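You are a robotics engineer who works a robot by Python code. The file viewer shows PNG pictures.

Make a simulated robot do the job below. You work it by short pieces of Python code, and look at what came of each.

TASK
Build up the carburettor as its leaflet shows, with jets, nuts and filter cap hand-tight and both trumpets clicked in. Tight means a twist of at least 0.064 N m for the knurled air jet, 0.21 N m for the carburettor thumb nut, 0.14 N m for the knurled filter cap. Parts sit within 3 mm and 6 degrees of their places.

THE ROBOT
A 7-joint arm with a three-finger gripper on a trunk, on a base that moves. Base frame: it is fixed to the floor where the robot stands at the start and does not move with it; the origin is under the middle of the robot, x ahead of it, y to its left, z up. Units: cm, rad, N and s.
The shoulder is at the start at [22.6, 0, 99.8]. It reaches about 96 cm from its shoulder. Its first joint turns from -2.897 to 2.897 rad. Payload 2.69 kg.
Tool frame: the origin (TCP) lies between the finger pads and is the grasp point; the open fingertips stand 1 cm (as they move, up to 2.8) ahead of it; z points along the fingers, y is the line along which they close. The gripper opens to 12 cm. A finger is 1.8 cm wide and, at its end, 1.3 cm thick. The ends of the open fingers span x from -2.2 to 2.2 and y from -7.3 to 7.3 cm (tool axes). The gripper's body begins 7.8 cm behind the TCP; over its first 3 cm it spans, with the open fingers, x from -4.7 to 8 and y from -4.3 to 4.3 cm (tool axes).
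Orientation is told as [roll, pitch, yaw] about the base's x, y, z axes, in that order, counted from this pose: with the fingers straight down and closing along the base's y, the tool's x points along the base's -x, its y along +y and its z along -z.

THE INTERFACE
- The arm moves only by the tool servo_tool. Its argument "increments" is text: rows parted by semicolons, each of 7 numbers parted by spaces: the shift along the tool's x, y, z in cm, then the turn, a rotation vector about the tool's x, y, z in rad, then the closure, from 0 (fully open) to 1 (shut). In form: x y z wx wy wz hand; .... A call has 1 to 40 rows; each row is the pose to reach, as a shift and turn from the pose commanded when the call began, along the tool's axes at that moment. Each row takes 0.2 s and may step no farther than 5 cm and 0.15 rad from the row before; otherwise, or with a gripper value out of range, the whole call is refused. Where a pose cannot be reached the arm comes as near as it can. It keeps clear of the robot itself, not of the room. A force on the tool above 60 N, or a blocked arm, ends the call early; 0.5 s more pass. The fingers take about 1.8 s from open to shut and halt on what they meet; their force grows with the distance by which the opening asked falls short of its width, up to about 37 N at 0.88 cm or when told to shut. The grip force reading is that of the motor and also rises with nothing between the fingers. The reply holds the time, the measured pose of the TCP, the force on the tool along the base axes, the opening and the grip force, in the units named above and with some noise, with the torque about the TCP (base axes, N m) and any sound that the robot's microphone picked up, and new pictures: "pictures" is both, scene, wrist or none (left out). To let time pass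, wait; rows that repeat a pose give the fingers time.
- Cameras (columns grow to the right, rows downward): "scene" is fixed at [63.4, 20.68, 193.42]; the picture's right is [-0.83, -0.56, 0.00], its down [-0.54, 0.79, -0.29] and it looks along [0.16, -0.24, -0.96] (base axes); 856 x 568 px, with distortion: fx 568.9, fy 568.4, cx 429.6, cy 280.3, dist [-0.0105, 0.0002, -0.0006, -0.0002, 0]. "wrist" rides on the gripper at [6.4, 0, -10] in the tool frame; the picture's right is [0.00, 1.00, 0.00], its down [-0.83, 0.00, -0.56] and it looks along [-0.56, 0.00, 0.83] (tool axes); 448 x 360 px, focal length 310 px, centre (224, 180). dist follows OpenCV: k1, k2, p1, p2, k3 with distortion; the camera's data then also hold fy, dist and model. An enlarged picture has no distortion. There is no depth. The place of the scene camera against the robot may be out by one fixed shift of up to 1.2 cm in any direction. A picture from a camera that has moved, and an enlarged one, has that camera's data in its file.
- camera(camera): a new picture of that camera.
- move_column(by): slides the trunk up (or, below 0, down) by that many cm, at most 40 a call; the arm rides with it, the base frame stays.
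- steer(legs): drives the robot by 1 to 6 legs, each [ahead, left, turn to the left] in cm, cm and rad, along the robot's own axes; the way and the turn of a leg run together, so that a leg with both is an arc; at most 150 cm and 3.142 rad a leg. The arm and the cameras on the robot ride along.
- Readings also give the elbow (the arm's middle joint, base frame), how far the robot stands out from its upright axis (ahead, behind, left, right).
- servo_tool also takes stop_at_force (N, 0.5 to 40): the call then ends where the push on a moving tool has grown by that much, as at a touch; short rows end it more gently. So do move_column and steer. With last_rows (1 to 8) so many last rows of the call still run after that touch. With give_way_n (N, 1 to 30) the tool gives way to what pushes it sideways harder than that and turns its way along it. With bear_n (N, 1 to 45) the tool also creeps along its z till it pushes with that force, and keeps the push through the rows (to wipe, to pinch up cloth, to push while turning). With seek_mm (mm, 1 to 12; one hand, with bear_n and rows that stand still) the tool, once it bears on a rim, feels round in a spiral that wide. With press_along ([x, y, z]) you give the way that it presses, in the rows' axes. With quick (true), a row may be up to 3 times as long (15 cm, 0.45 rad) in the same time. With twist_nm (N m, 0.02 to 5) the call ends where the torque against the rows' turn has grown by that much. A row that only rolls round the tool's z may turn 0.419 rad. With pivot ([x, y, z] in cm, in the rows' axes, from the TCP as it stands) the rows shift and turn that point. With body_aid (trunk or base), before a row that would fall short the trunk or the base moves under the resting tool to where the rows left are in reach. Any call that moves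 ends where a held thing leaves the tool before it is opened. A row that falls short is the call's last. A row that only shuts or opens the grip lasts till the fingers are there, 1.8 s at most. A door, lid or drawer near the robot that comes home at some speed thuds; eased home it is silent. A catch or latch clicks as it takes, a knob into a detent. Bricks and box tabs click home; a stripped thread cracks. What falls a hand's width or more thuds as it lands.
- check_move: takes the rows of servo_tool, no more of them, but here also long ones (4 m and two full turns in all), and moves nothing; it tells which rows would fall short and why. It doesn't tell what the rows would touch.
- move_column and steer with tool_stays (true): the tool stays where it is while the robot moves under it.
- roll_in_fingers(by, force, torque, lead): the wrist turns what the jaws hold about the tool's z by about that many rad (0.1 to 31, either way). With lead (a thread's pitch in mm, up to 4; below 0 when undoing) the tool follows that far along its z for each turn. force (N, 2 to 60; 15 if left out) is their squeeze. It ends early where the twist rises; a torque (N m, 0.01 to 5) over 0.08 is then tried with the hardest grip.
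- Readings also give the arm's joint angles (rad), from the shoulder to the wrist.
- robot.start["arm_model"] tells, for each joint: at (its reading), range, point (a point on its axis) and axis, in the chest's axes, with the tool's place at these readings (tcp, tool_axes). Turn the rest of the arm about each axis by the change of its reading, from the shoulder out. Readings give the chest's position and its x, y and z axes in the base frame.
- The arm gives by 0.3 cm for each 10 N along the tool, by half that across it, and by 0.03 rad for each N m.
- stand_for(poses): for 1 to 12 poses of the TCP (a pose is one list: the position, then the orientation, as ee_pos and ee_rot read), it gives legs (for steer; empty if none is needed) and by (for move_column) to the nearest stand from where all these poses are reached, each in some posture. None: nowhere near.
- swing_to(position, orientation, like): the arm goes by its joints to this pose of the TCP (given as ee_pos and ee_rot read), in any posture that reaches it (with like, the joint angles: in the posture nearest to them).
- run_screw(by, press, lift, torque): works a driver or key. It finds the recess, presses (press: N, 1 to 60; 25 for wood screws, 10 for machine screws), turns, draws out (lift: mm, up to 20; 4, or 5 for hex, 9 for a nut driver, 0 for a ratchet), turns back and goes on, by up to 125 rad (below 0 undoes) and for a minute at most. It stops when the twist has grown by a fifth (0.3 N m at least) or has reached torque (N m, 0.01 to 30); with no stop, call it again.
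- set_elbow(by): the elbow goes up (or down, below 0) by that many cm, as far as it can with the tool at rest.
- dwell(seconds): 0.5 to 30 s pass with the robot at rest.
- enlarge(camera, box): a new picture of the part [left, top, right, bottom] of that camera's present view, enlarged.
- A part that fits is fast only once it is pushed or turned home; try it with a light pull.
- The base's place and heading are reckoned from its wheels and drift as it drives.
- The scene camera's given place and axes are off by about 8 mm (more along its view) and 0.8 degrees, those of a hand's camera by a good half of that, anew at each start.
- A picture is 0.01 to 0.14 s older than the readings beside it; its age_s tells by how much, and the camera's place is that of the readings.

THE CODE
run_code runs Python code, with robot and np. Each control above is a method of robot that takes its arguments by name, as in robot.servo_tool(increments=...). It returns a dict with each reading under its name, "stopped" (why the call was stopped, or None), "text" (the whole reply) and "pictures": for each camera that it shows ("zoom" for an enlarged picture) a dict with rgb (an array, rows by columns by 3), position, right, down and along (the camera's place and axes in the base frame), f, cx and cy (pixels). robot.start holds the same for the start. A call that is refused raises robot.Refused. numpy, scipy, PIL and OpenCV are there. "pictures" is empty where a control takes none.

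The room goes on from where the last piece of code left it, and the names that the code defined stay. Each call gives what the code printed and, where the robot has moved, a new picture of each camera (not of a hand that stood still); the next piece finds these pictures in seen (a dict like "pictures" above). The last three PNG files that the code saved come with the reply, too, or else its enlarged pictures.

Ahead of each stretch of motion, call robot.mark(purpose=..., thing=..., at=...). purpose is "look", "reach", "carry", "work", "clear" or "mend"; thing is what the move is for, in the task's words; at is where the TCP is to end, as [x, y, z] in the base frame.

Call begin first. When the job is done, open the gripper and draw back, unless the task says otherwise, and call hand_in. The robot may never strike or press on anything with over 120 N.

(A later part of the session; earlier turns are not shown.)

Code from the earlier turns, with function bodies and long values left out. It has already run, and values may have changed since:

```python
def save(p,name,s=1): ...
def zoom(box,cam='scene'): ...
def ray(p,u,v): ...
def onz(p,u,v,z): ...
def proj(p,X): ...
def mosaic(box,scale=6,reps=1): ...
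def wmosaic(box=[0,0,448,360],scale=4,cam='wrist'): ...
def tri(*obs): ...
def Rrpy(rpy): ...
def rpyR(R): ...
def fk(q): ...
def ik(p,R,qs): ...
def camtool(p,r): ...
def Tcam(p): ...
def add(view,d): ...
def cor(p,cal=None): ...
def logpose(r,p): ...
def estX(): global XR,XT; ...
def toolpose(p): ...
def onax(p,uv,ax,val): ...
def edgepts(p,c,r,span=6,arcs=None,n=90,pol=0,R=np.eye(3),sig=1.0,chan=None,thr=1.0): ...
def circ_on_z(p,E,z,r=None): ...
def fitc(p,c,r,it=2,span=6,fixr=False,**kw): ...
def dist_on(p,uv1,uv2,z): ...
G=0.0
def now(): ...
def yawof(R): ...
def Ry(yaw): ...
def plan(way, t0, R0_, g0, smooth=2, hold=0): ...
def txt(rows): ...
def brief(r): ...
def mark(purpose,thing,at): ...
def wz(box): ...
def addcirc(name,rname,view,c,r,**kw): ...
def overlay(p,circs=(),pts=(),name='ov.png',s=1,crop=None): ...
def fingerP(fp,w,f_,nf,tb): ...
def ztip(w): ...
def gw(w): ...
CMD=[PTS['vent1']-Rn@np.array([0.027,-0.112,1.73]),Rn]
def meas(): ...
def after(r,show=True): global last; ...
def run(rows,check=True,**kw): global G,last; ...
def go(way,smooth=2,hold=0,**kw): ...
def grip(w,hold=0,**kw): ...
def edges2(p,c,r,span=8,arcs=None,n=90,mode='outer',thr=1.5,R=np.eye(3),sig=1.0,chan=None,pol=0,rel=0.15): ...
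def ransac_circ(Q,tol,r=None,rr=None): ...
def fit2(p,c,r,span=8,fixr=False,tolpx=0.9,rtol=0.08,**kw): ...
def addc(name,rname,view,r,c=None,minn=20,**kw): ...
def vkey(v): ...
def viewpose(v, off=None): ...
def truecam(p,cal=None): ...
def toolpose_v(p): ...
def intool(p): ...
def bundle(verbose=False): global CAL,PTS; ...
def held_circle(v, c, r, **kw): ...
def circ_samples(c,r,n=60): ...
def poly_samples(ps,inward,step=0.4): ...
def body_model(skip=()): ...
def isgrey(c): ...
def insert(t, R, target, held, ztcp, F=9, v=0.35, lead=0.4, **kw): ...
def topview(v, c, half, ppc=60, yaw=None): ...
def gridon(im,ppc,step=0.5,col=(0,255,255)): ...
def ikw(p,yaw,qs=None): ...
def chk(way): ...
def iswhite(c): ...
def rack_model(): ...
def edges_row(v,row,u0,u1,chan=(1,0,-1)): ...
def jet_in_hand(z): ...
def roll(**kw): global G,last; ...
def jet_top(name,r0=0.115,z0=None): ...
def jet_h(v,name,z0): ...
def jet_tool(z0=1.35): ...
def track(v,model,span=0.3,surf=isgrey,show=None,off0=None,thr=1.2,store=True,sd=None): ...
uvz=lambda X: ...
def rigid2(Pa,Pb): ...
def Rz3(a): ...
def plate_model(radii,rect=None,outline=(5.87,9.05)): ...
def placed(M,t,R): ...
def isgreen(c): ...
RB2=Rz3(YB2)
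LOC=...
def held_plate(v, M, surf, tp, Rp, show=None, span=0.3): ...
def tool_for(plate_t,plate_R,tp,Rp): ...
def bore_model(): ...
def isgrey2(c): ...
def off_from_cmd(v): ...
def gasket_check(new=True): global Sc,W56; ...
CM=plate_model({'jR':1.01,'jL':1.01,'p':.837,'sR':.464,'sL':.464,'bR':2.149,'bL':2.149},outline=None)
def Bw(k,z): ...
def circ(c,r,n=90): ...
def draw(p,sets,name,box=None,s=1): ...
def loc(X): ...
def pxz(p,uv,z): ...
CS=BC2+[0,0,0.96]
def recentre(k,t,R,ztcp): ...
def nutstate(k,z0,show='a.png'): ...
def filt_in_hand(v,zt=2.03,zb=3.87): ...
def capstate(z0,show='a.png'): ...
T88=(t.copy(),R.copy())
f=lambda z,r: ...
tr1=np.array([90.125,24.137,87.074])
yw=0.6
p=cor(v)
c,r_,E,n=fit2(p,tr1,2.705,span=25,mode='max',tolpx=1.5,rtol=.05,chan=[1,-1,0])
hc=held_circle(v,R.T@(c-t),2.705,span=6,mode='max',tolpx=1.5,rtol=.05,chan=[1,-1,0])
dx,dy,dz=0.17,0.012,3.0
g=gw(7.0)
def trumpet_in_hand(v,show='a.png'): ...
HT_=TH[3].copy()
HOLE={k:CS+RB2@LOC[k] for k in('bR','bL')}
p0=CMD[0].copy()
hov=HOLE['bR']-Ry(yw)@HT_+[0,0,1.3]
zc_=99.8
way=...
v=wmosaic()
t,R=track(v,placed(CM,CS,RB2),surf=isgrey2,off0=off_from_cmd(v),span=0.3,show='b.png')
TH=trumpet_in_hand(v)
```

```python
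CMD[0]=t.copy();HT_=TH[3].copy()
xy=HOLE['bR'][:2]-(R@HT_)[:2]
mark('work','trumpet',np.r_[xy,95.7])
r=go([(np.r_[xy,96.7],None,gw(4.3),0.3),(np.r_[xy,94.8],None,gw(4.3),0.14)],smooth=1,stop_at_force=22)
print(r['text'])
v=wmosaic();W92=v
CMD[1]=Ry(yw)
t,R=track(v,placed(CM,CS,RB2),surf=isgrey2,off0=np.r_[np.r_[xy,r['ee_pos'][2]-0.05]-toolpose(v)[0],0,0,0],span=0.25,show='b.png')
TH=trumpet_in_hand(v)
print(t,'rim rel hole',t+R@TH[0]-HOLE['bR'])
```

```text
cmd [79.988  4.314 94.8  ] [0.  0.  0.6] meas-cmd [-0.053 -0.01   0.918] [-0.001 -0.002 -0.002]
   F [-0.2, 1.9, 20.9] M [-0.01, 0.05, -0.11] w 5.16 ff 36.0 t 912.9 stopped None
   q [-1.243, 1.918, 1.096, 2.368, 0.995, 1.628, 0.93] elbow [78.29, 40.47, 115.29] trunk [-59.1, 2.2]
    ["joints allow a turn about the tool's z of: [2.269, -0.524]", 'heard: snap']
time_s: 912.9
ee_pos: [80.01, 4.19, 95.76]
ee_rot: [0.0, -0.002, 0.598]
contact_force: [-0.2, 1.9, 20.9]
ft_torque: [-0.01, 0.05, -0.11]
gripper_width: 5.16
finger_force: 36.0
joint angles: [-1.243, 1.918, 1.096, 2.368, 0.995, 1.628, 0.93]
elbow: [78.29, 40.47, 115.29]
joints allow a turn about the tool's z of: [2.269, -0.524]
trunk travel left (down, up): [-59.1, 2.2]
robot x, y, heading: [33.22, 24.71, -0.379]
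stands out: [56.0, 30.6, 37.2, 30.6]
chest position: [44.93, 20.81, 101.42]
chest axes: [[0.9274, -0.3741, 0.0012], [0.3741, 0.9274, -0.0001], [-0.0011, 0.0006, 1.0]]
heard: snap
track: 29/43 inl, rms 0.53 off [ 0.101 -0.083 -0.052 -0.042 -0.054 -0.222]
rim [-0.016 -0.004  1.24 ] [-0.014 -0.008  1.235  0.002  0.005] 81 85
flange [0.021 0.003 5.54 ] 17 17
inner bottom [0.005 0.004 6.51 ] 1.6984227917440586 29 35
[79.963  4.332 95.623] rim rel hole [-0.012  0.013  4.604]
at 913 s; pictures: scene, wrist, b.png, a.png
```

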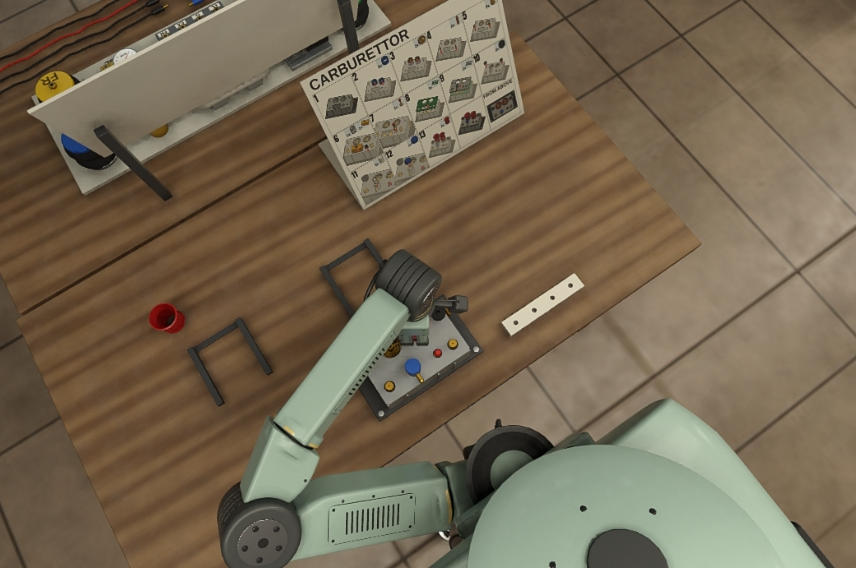

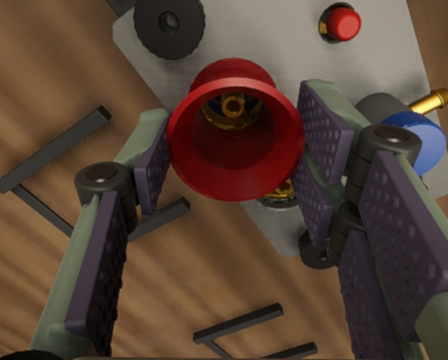

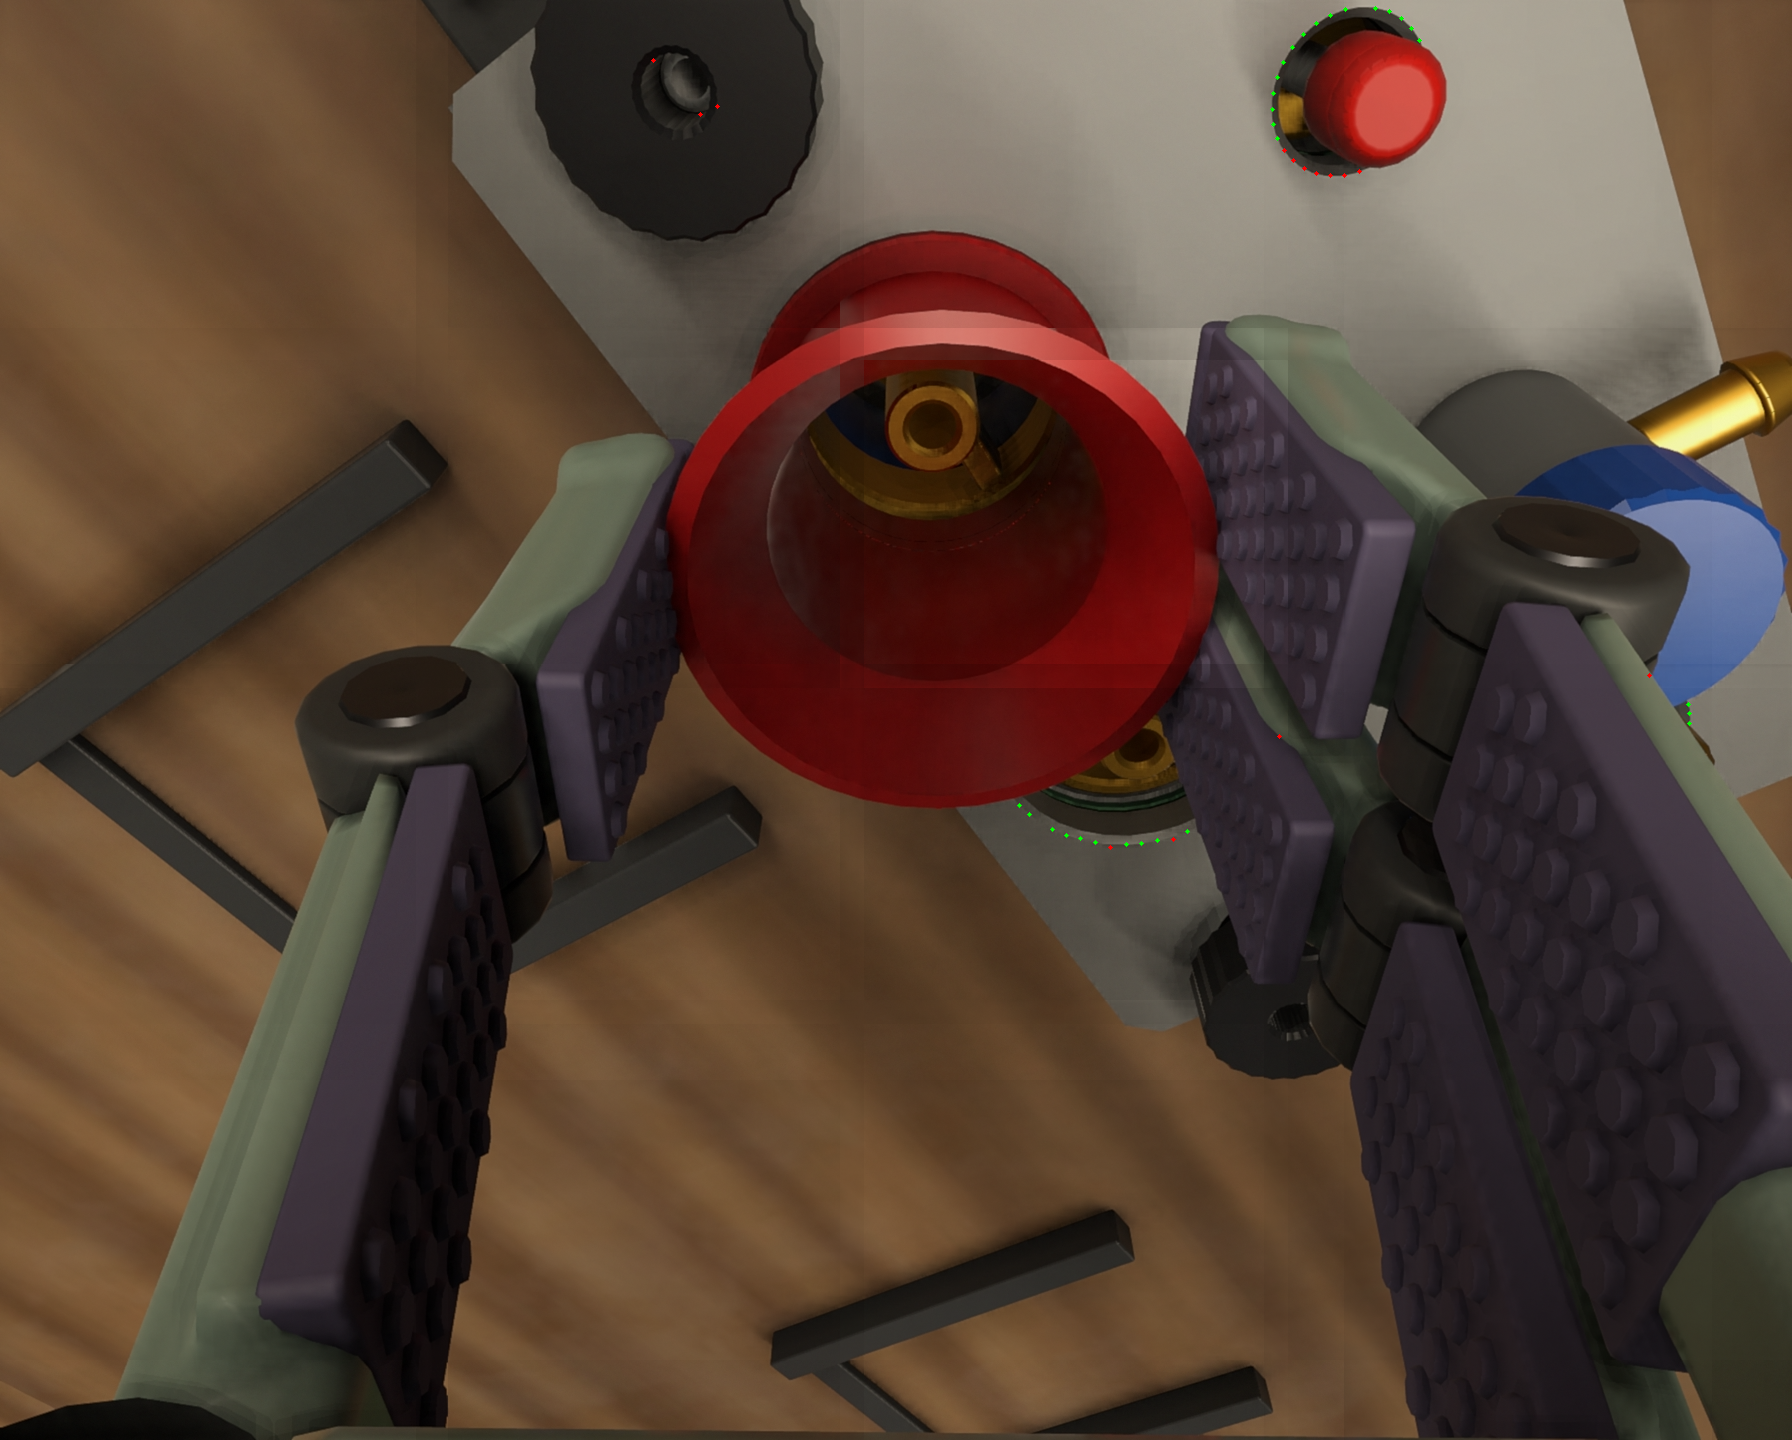

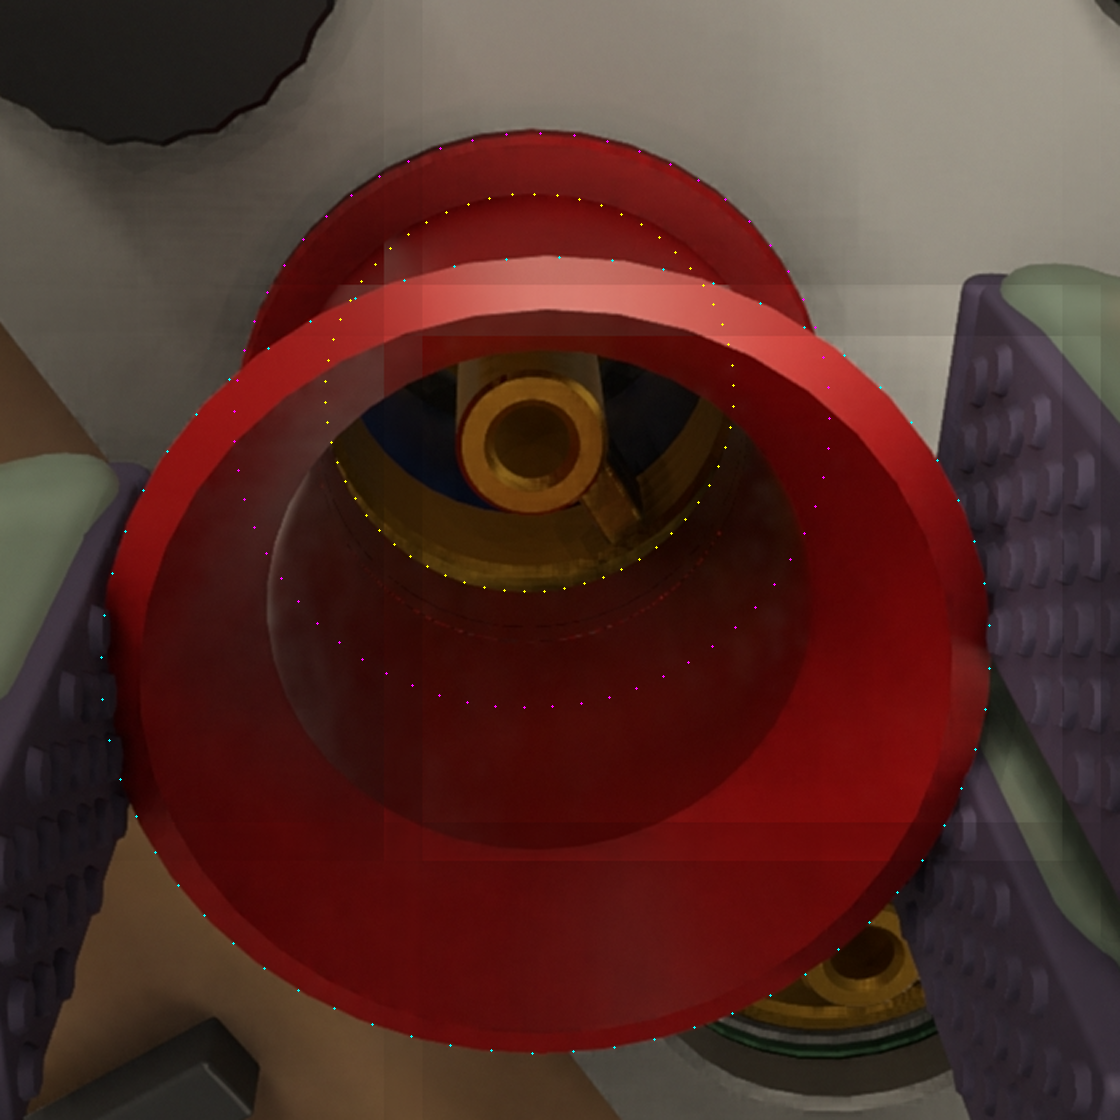

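```python
mark('work','trumpet',np.r_[xy,95.8])
g=G
r=run([[0,0,-z,0,0,0,g] for z in(0.3,0.6,0.8,0.95,1.05,1.05,1.05,1.05)],check=False)
v=wmosaic()
t,R=track(v,placed(CM,CS,RB2),surf=isgrey2,off0=np.r_[np.r_[xy,r['ee_pos'][2]-0.08]-toolpose(v)[0],0,0,0],span=0.25)
TH=trumpet_in_hand(v)
print(t,'rim rel hole',t+R@TH[0]-HOLE['bR'])
```

```text
cmd [79.988  4.314 95.85 ] [0.  0.  0.6] meas-cmd [-0.046 -0.017 -0.149] [ 0.    -0.003 -0.001]
   F [-2.8, 3.1, -5.4] M [-0.21, -0.21, -0.04] w 5.16 ff 35.5 t 914.6 stopped None
   q [-1.243, 1.918, 1.093, 2.37, 0.991, 1.63, 0.929] elbow [78.33, 40.22, 115.09] trunk [-59.1, 2.2]
    ['mean force: [-2.13, 2.43, -5.66]', "joints allow a turn about the tool's z of: [2.269, -0.524]"]
track: 30/47 inl, rms 0.56 off [ 0.101 -0.083 -0.062 -0.046 -0.048 -0.215]
rim [-0.017 -0.004  1.22 ] [-0.017 -0.007  1.217  0.001  0.004] 81 83
flange [ 0.019 -0.001  5.52 ] 17 17
inner bottom [ 0.005 -0.002  6.49 ] 1.7006599900988768 32 35
[79.966  4.328 95.6  ] rim rel hole [-0.01   0.012  4.601]
at 915 s; pictures: scene, wrist, a.png
```

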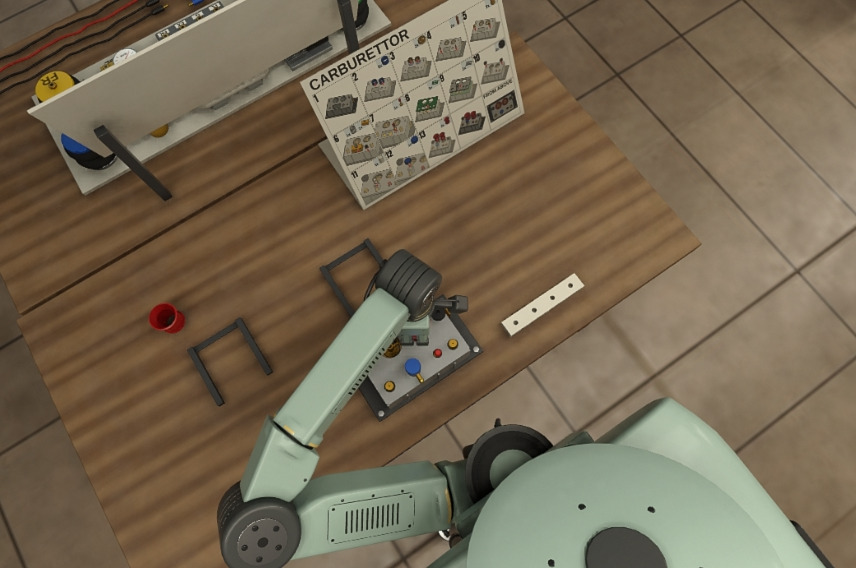

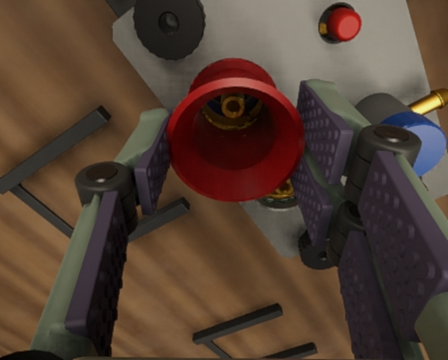

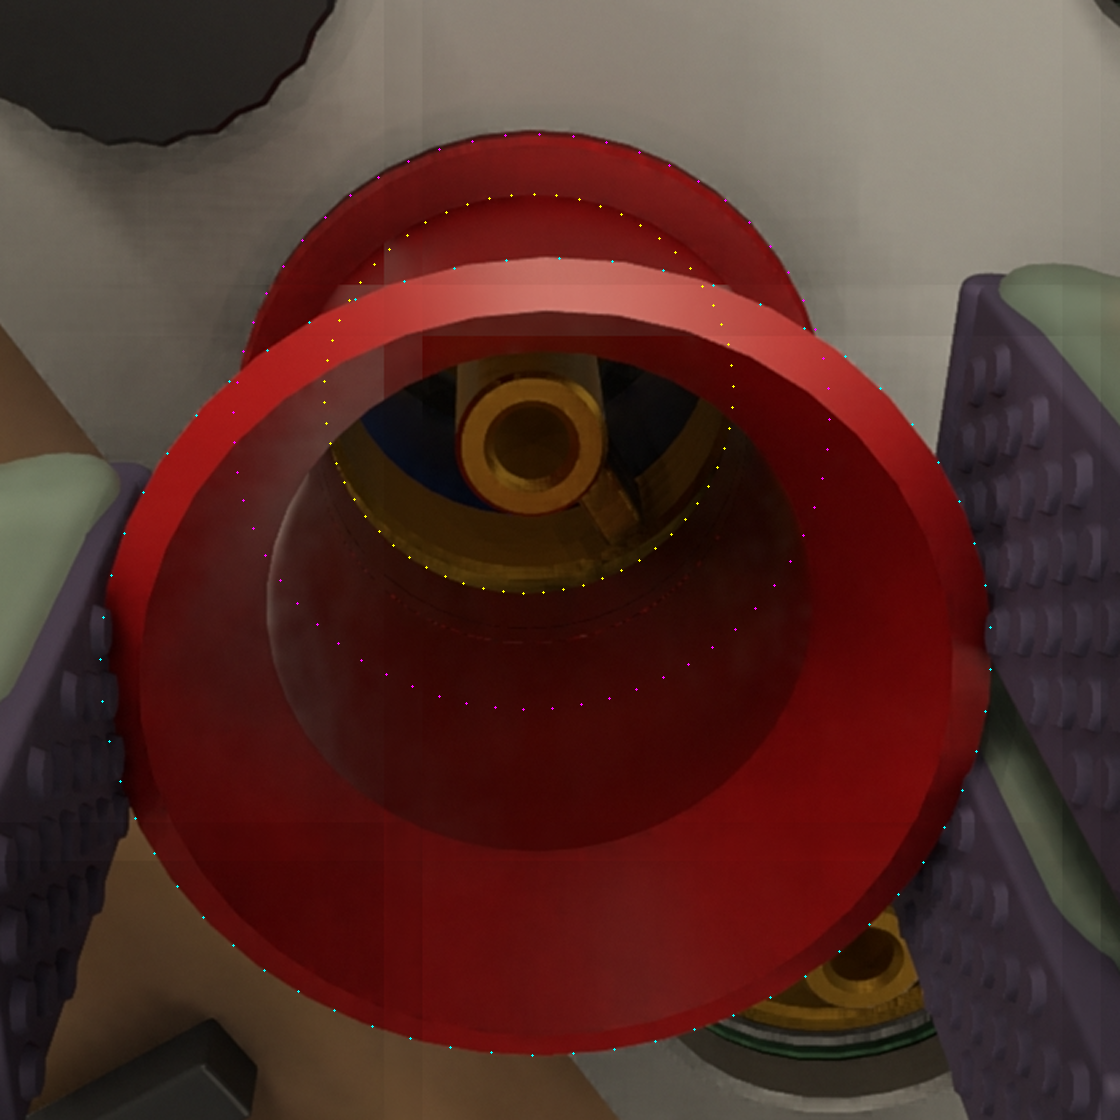

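```python
mark('clear','trumpet',CMD[0]+[0,0,2.2])
r=run([[0,0,0.2,0,0,0,gw(5.0)],[0,0,0.2,0,0,0,gw(6.3)],[0,0,0.2,0,0,0,gw(6.4)]],check=False)
p0=CMD[0].copy();tr2=np.array([122.46,28.85,87.074]);hov=tr2+[0,0,4.5]
mark('reach','trumpet',tr2+[0,0,1.4])
way=[(p0+[0,0,3.0],yw,gw(6.5),1.5),(p0+(hov-p0)*[.25,.25,0]+[0,0,3.0],yw,gw(7.0),4),(hov+(p0-hov)*[.12,.12,0]+[0,0,2.5],yw,gw(7.0),4.3),(hov,yw,gw(7.0),2)]
r=go(way,smooth=2,hold=1)
v=wmosaic();W93=v;save(v['rgb'],'a.png',0.7)
p=cor(v);t,R=toolpose_v(v)
c,r_,E,n=fit2(p,tr2,2.705,span=40,mode='max',tolpx=1.5,rtol=.06,chan=[1,-1,0]);print(c,r_,len(E),n,R.T@(c-t),t-CMD[0])
hc=held_circle(v,R.T@(c-t),2.705,span=6,mode='max',tolpx=1.5,rtol=.06,chan=[1,-1,0]);print(hc)
S3=mosaic([335,285,490,425]);S3['id']='scene';save(S3['rgb'],'b.png')
```

```text
cmd [79.988  4.314 95.65 ] [0.  0.  0.6] meas-cmd [-0.052 -0.021  0.052] [-0.002 -0.003 -0.001]
   F [-0.3, 0.7, -0.3] M [0.0, 0.0, -0.01] w 6.27 ff 0.0 t 915.5 stopped None
   q [-1.243, 1.918, 1.093, 2.37, 0.993, 1.628, 0.929] elbow [78.33, 40.22, 115.09] trunk [-59.1, 2.2]
    ['mean force: [0.01, 0.04, -0.03]', "joints allow a turn about the tool's z of: [2.269, -0.524]"]
cmd [122.46   28.85   91.574] [0.  0.  0.6] meas-cmd [-0.114 -0.035  0.088] [-0.001  0.004 -0.004]
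   F [1.1, -0.2, 0.4] M [-0.02, 0.01, -0.01] w 6.91 ff 0.0 t 919.8 stopped None
   q [-0.888, 1.759, 1.513, 0.651, 1.497, 1.759, 2.384] elbow [86.97, 30.9, 108.15] trunk [-59.1, 2.2]
    ["joints allow a turn about the tool's z of: [0.524, -5.411]"]
[122.058  28.838  87.074] 2.7432483011264646 90 90 [0.219 0.17  4.69 ] [-0.108 -0.021  0.189]
(array([0.297, 0.161, 4.482]), array([ 0.291,  0.164,  4.513, -0.012, -0.003]), 89, 90)
at 920 s; pictures: scene, wrist, a.png, b.png
```

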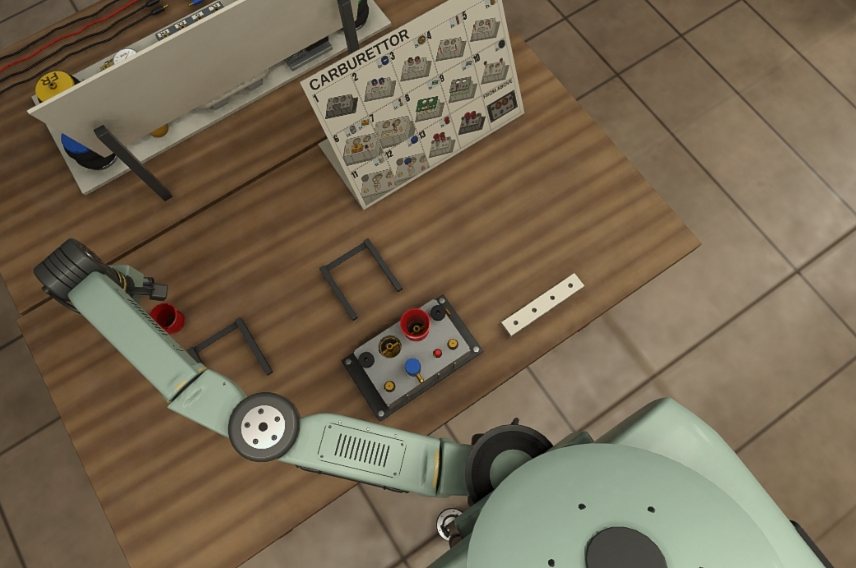

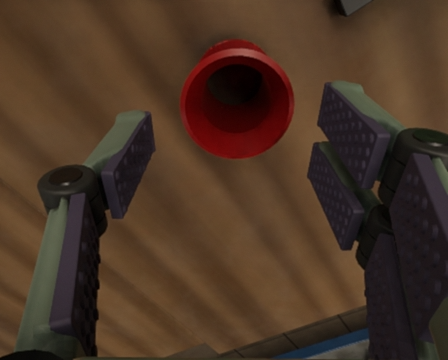

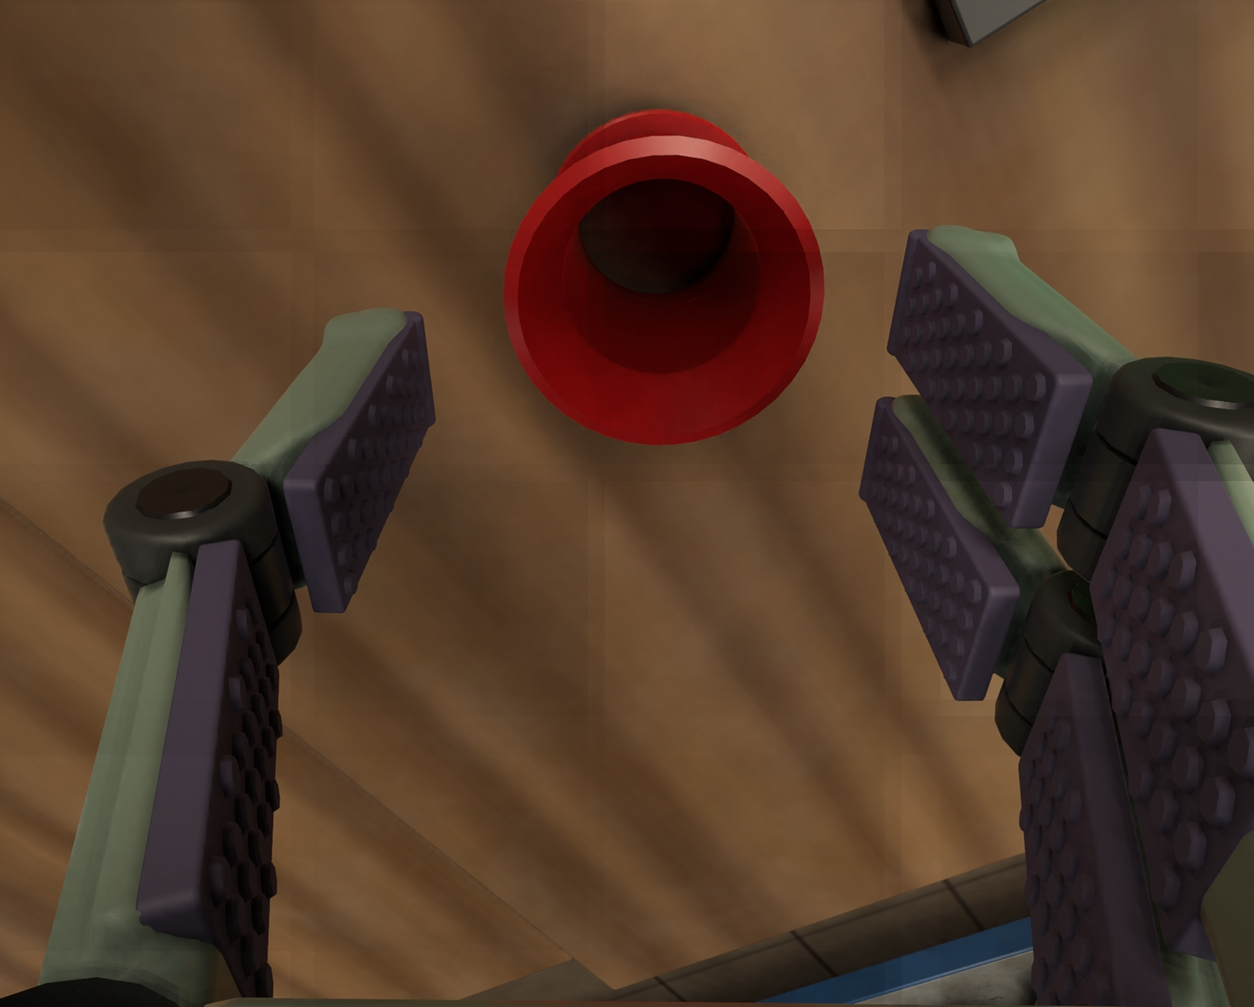

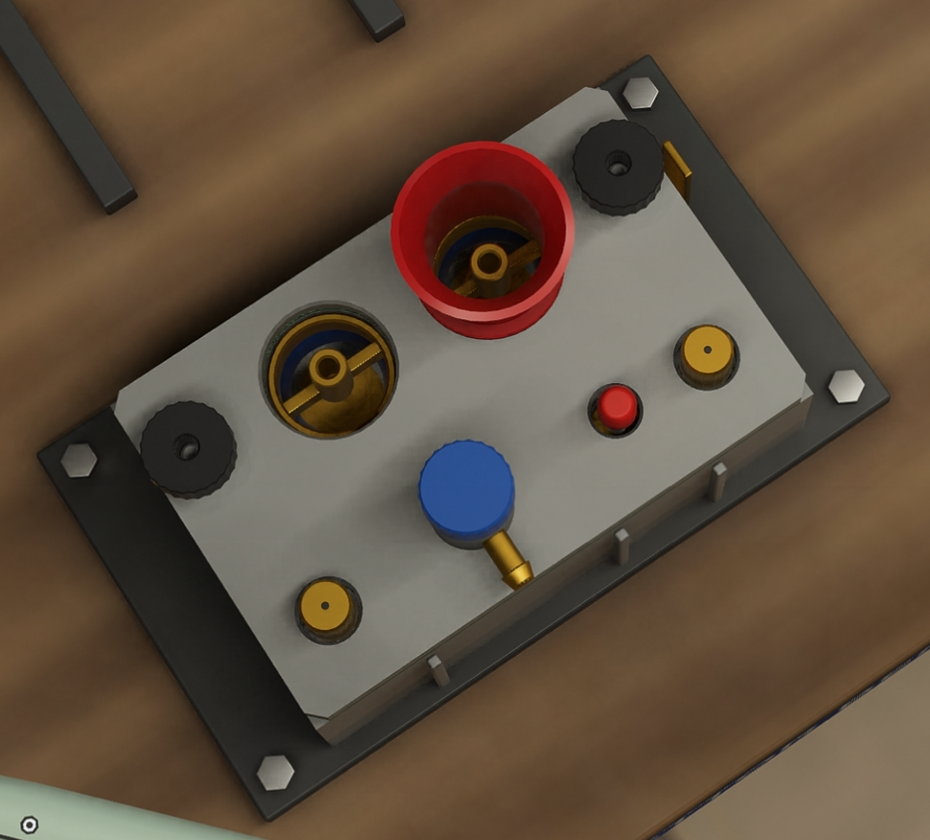

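```python
dx,dy,dz=0.29,0.16,4.49-1.4
mark('reach','trumpet',CMD[0]+CMD[1]@[dx,dy,dz])
g=gw(7.0)
r=run([[dx*.6,dy*.6,1.0,0,0,0,g],[dx,dy,2.0,0,0,0,gw(6.8)],[dx,dy,2.75,0,0,0,gw(6.5)],[dx,dy,dz,0,0,0,gw(6.2)],[dx,dy,dz,0,0,0,gw(5.7)],[dx,dy,dz,0,0,0,gw(5.3)],[dx,dy,dz,0,0,0,gw(4.7)],[dx,dy,dz,0,0,0,gw(4.7)]])
v=wmosaic();W94=v
TH=trumpet_in_hand(v)
```

```text
cmd [122.13   28.818  88.484] [0.  0.  0.6] meas-cmd [-0.129  0.029  0.073] [0.002 0.003 0.002]
   F [0.3, -0.6, 0.6] M [0.03, 0.0, 0.01] w 5.25 ff 21.2 t 922.3 stopped None
   q [-0.935, 1.717, 1.522, 0.752, 1.504, 1.714, 2.33] elbow [86.62, 32.67, 106.98] trunk [-59.1, 2.2]
    ['mean force: [-0.42, -0.17, 0.09]', "joints allow a turn about the tool's z of: [0.524, -5.236]"]
rim [0.018 0.003 1.374] [ 0.015  0.006  1.384 -0.004 -0.004] 82 88
flange [ 0.059 -0.028  5.674] 17 17
inner bottom [ 0.013 -0.018  6.644] 1.696618879204019 35 35
at 922 s; pictures: scene, wrist, a.png
```

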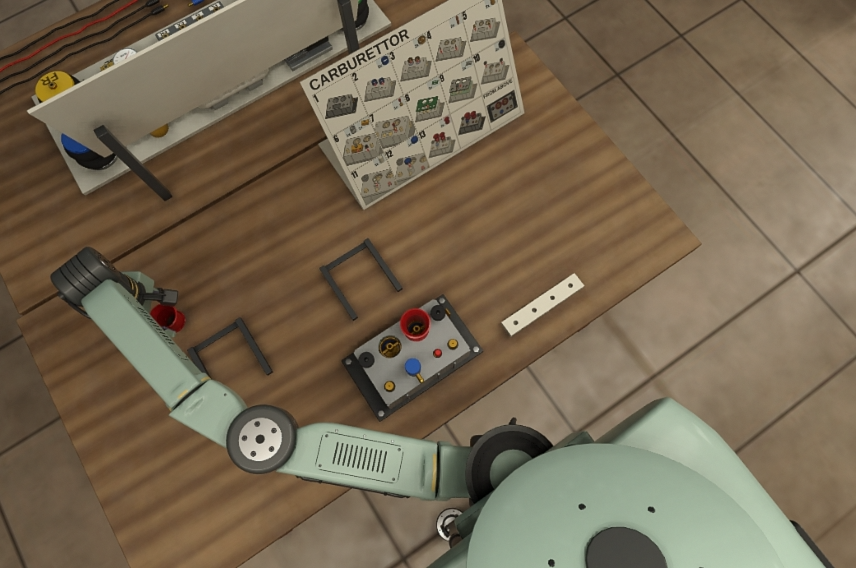

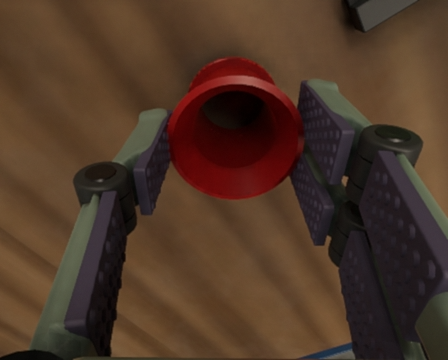

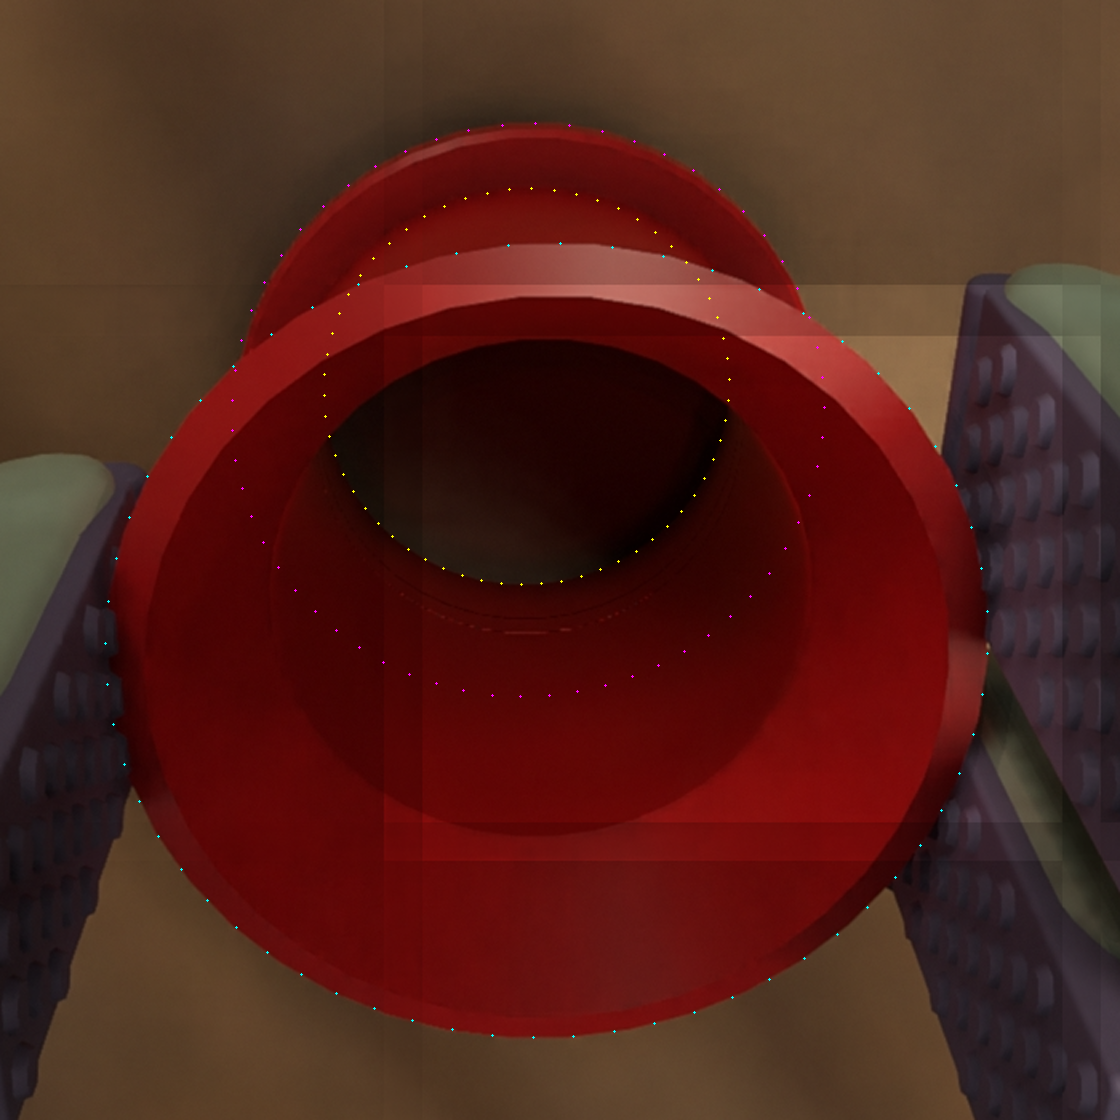

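```python
HT_=TH[3].copy()
p0=CMD[0].copy()
hov=HOLE['bL']-Ry(yw)@HT_+[0,0,1.3]
mark('carry','trumpet',hov-[0,0,2.0])
zc_=99.8
way=[(p0+[0,0,3.2],yw,None,1.6),(np.r_[(p0+(hov-p0)*.45)[:2],98.5],yw,None,4),(np.r_[(p0+(hov-p0)*.85)[:2],zc_],yw,None,4),(np.r_[(p0+(hov-p0)*.99)[:2],zc_-.1],yw,None,2),(hov,yw,None,1.0)]
r=go(way,smooth=2,hold=1)
v=wmosaic();W95=v
t,R=track(v,placed(CM,CS,RB2),surf=isgrey2,off0=off_from_cmd(v),span=0.3,show='b.png')
print(t,t-CMD[0],R.T@(HOLE['bL']-t))
TH=trumpet_in_hand(v)
```

```text
cmd [82.211  9.733 97.724] [0.  0.  0.6] meas-cmd [ 0.031 -0.158  0.072] [0.003 0.003 0.001]
   F [-0.9, 1.0, -0.2] M [0.01, -0.02, 0.03] w 5.25 ff 21.1 t 927.2 stopped None
   q [-1.44, 1.939, 1.047, 2.323, 0.946, 1.667, 1.143] elbow [73.31, 44.32, 116.07] trunk [-59.1, 2.2]
    ["joints allow a turn about the tool's z of: [2.094, -0.175]"]
track: 36/42 inl, rms 0.32 off [ 0.031  0.036 -0.008 -0.015 -0.016  0.116]
[82.275  9.636 97.785] [ 0.064 -0.097  0.061] [-0.009  0.069  8.006]
rim [0.012 0.004 1.377] [ 0.012  0.005  1.379 -0.001 -0.001] 86 88
flange [ 0.024 -0.002  5.677] 17 17
inner bottom [ 0.012 -0.02   6.647] 1.699477541984761 34 35
at 927 s; pictures: scene, wrist, b.png, a.png
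```

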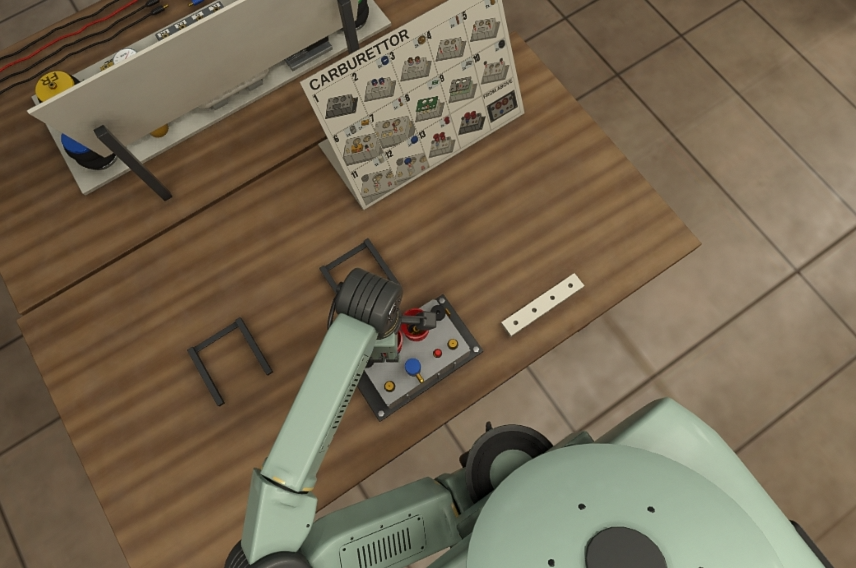

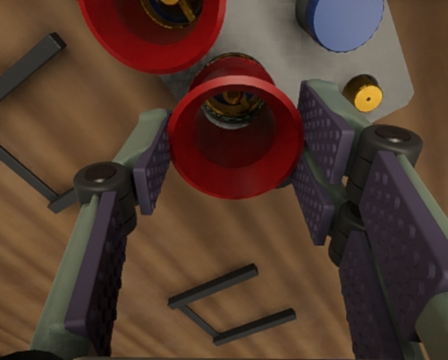

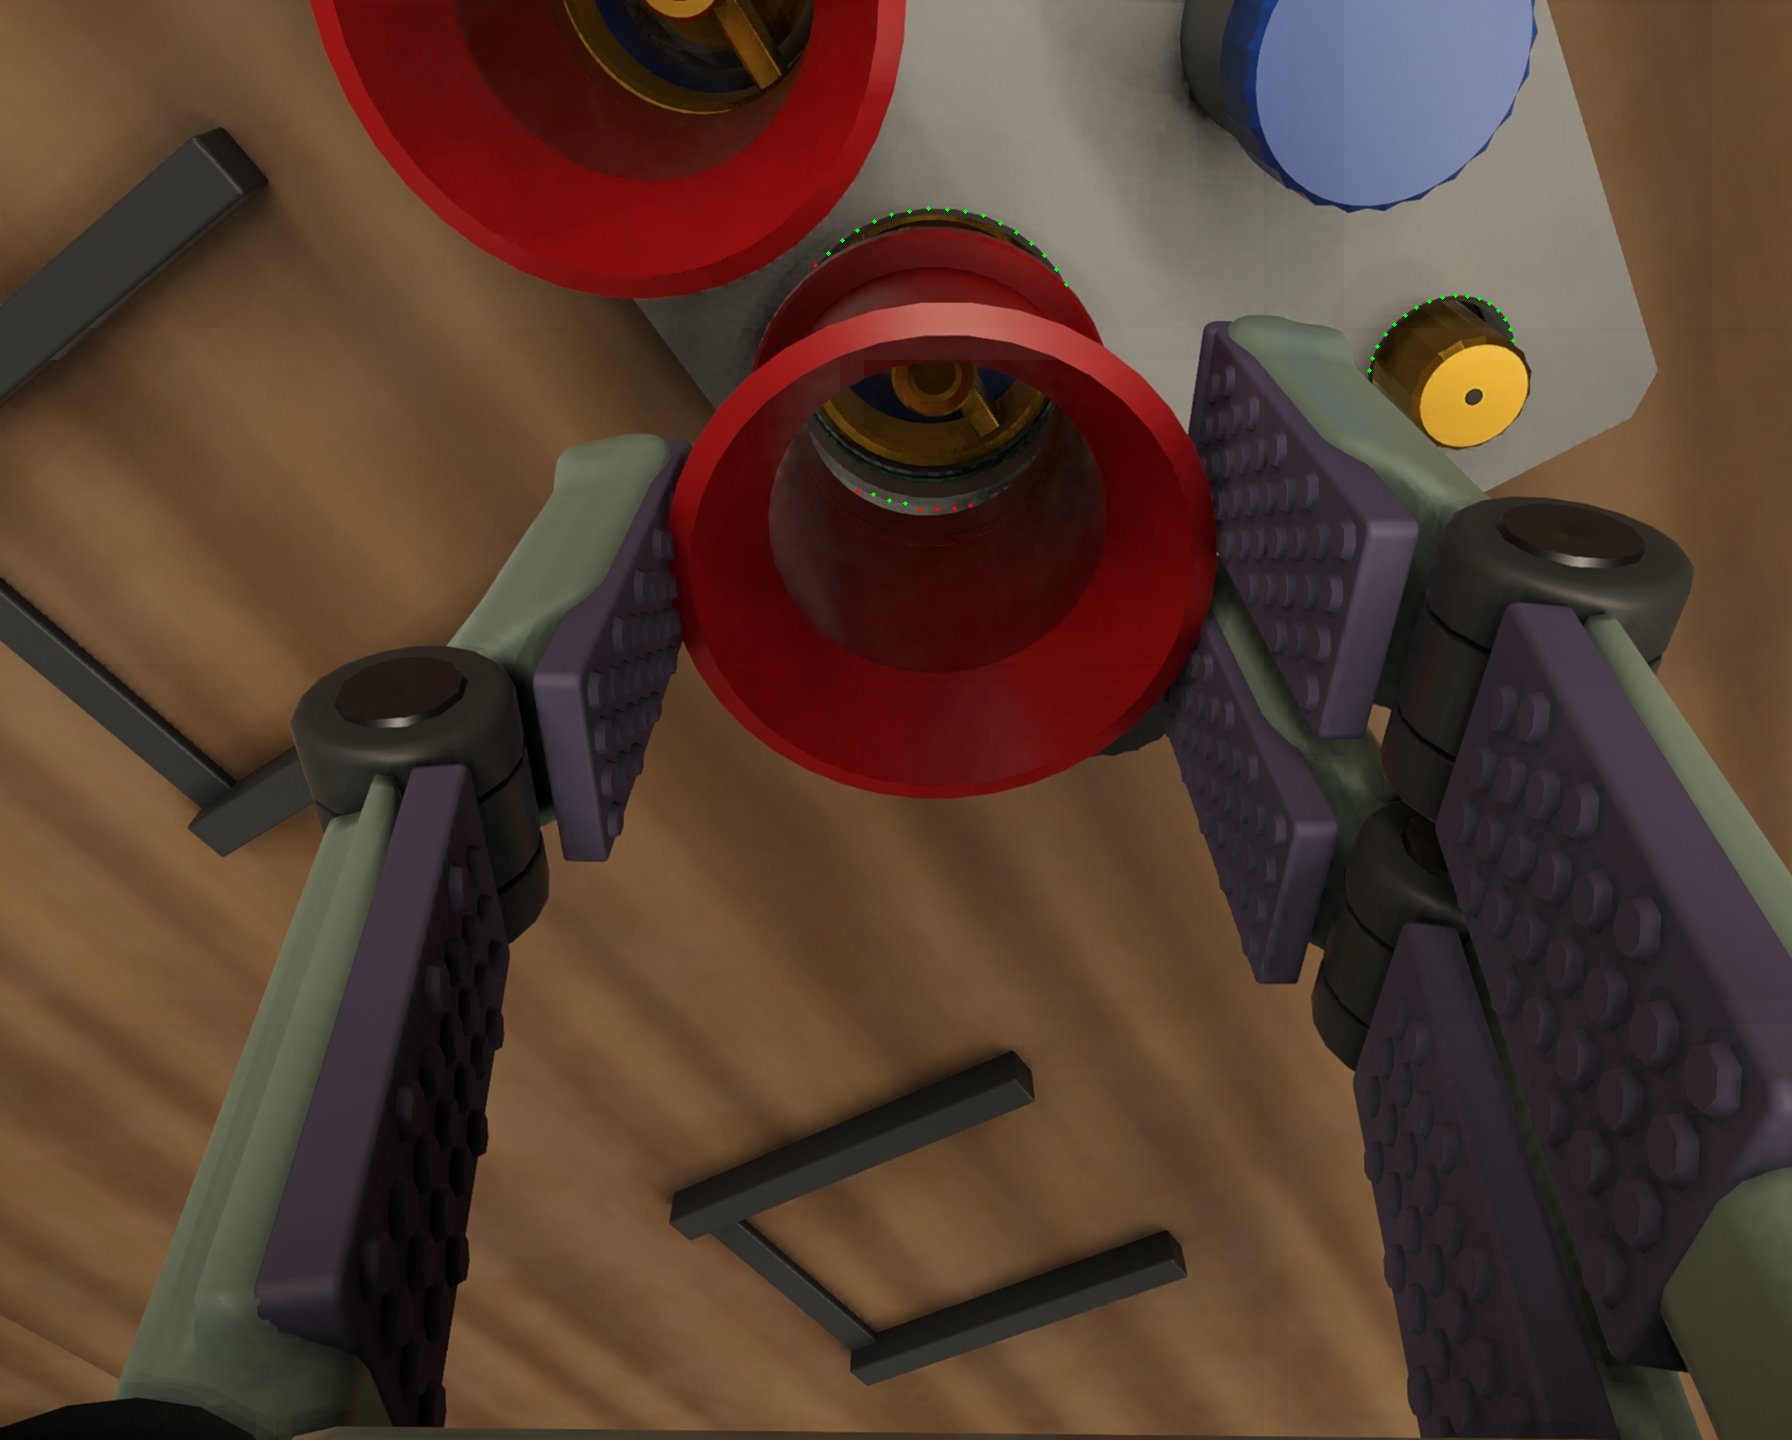

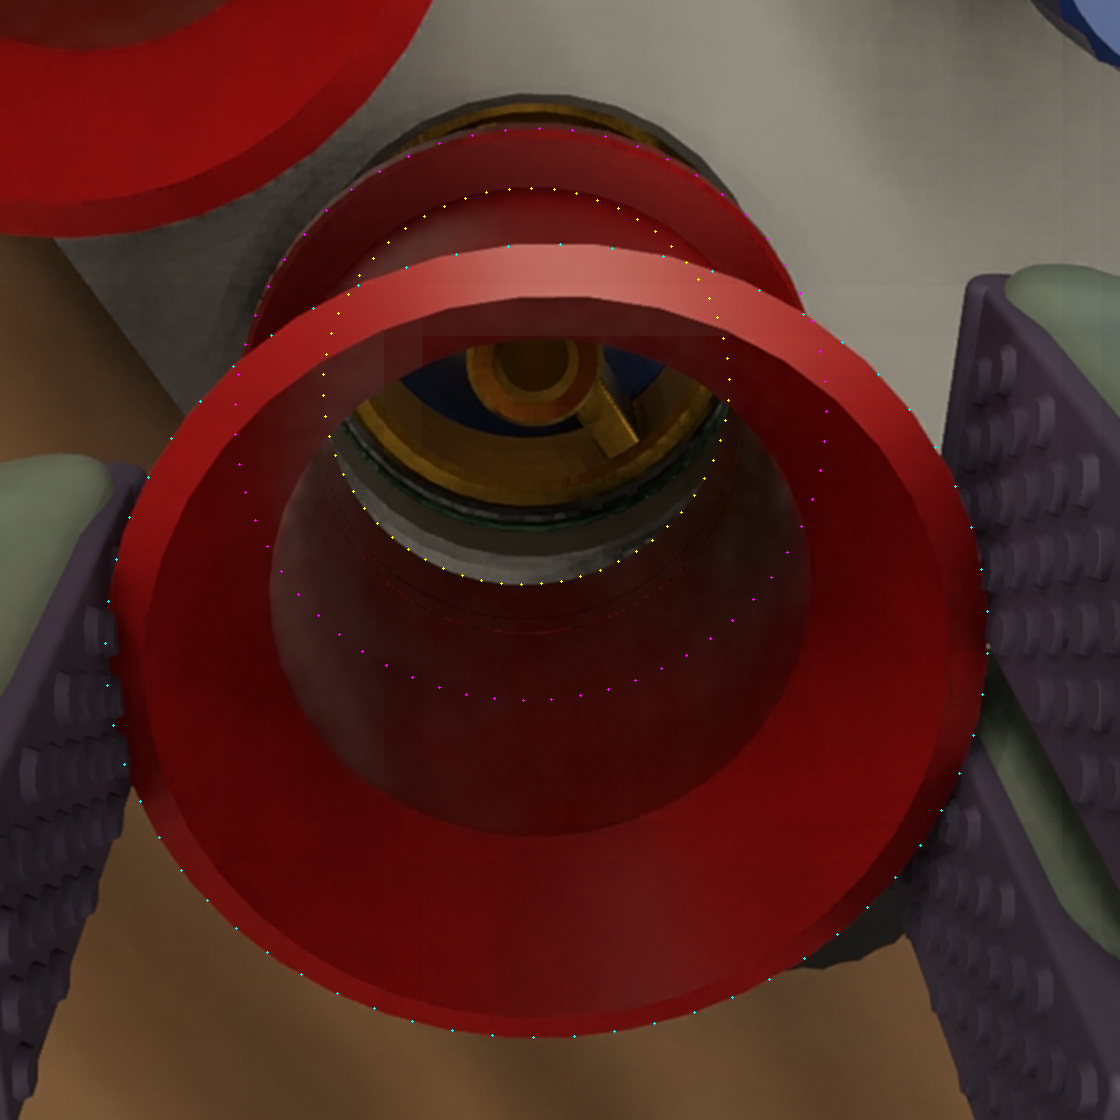

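```python
CMD[0]=t.copy();HT_=TH[3].copy()
xy=HOLE['bL'][:2]-(R@HT_)[:2]
mark('work','trumpet',np.r_[xy,95.7])
r=go([(np.r_[xy,97.1],None,gw(4.3),0.3),(np.r_[xy,96.7],None,gw(4.3),0.3),(np.r_[xy,94.83],None,gw(4.3),0.14)],smooth=1,stop_at_force=23)
v=wmosaic();W96=v
CMD[1]=Ry(yw)
t,R=track(v,placed(CM,CS,RB2),surf=isgrey2,off0=np.r_[np.r_[xy,r['ee_pos'][2]-0.05]-toolpose(v)[0],0,0,0],span=0.25,show='b.png')
TH=trumpet_in_hand(v)
print(t,'rim rel hole',t+R@TH[0]-HOLE['bL'])
q=intool(v);c,r_,E,n=fit2(q,R.T@(HOLE['bR']+[0,0,4.6]-t),2.705,span=15,mode='max',arcs=[(10,170)],tolpx=1.5,rtol=.04,chan=[1,-1,0]);print('neighbour rim in tool',c,r_,len(E),n)
```

```text
cmd [82.236  9.723 94.83 ] [0.  0.  0.6] meas-cmd [0.013 0.006 0.806] [-0.004  0.     0.005]
   F [4.1, 1.0, 20.9] M [-0.01, 0.03, 0.01] w 5.15 ff 34.5 t 931.5 stopped None
   q [-1.443, 1.911, 1.098, 2.363, 1.0, 1.632, 1.131] elbow [73.58, 44.41, 114.83] trunk [-59.1, 2.2]
    ["joints allow a turn about the tool's z of: [2.094, -0.175]", 'heard: snap']
track: 19/25 inl, rms 0.53 off [ 0.053  0.27  -0.43  -0.001  0.001  0.062]
rim [0.128 0.027 1.124] [ 0.125  0.022  1.135 -0.003  0.008] 80 87
flange [0.144 0.041 5.424] 17 17
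inner bottom [0.092 0.051 6.394] 1.6665650688646427 32 35
[82.311  9.997 95.132] rim rel hole [-0.019  0.232  4.229]
neighbour rim in tool [ 5.063 -3.044  0.769] 2.6391813887175597 29 29
at 932 s; pictures: scene, wrist, b.png, a.png
```

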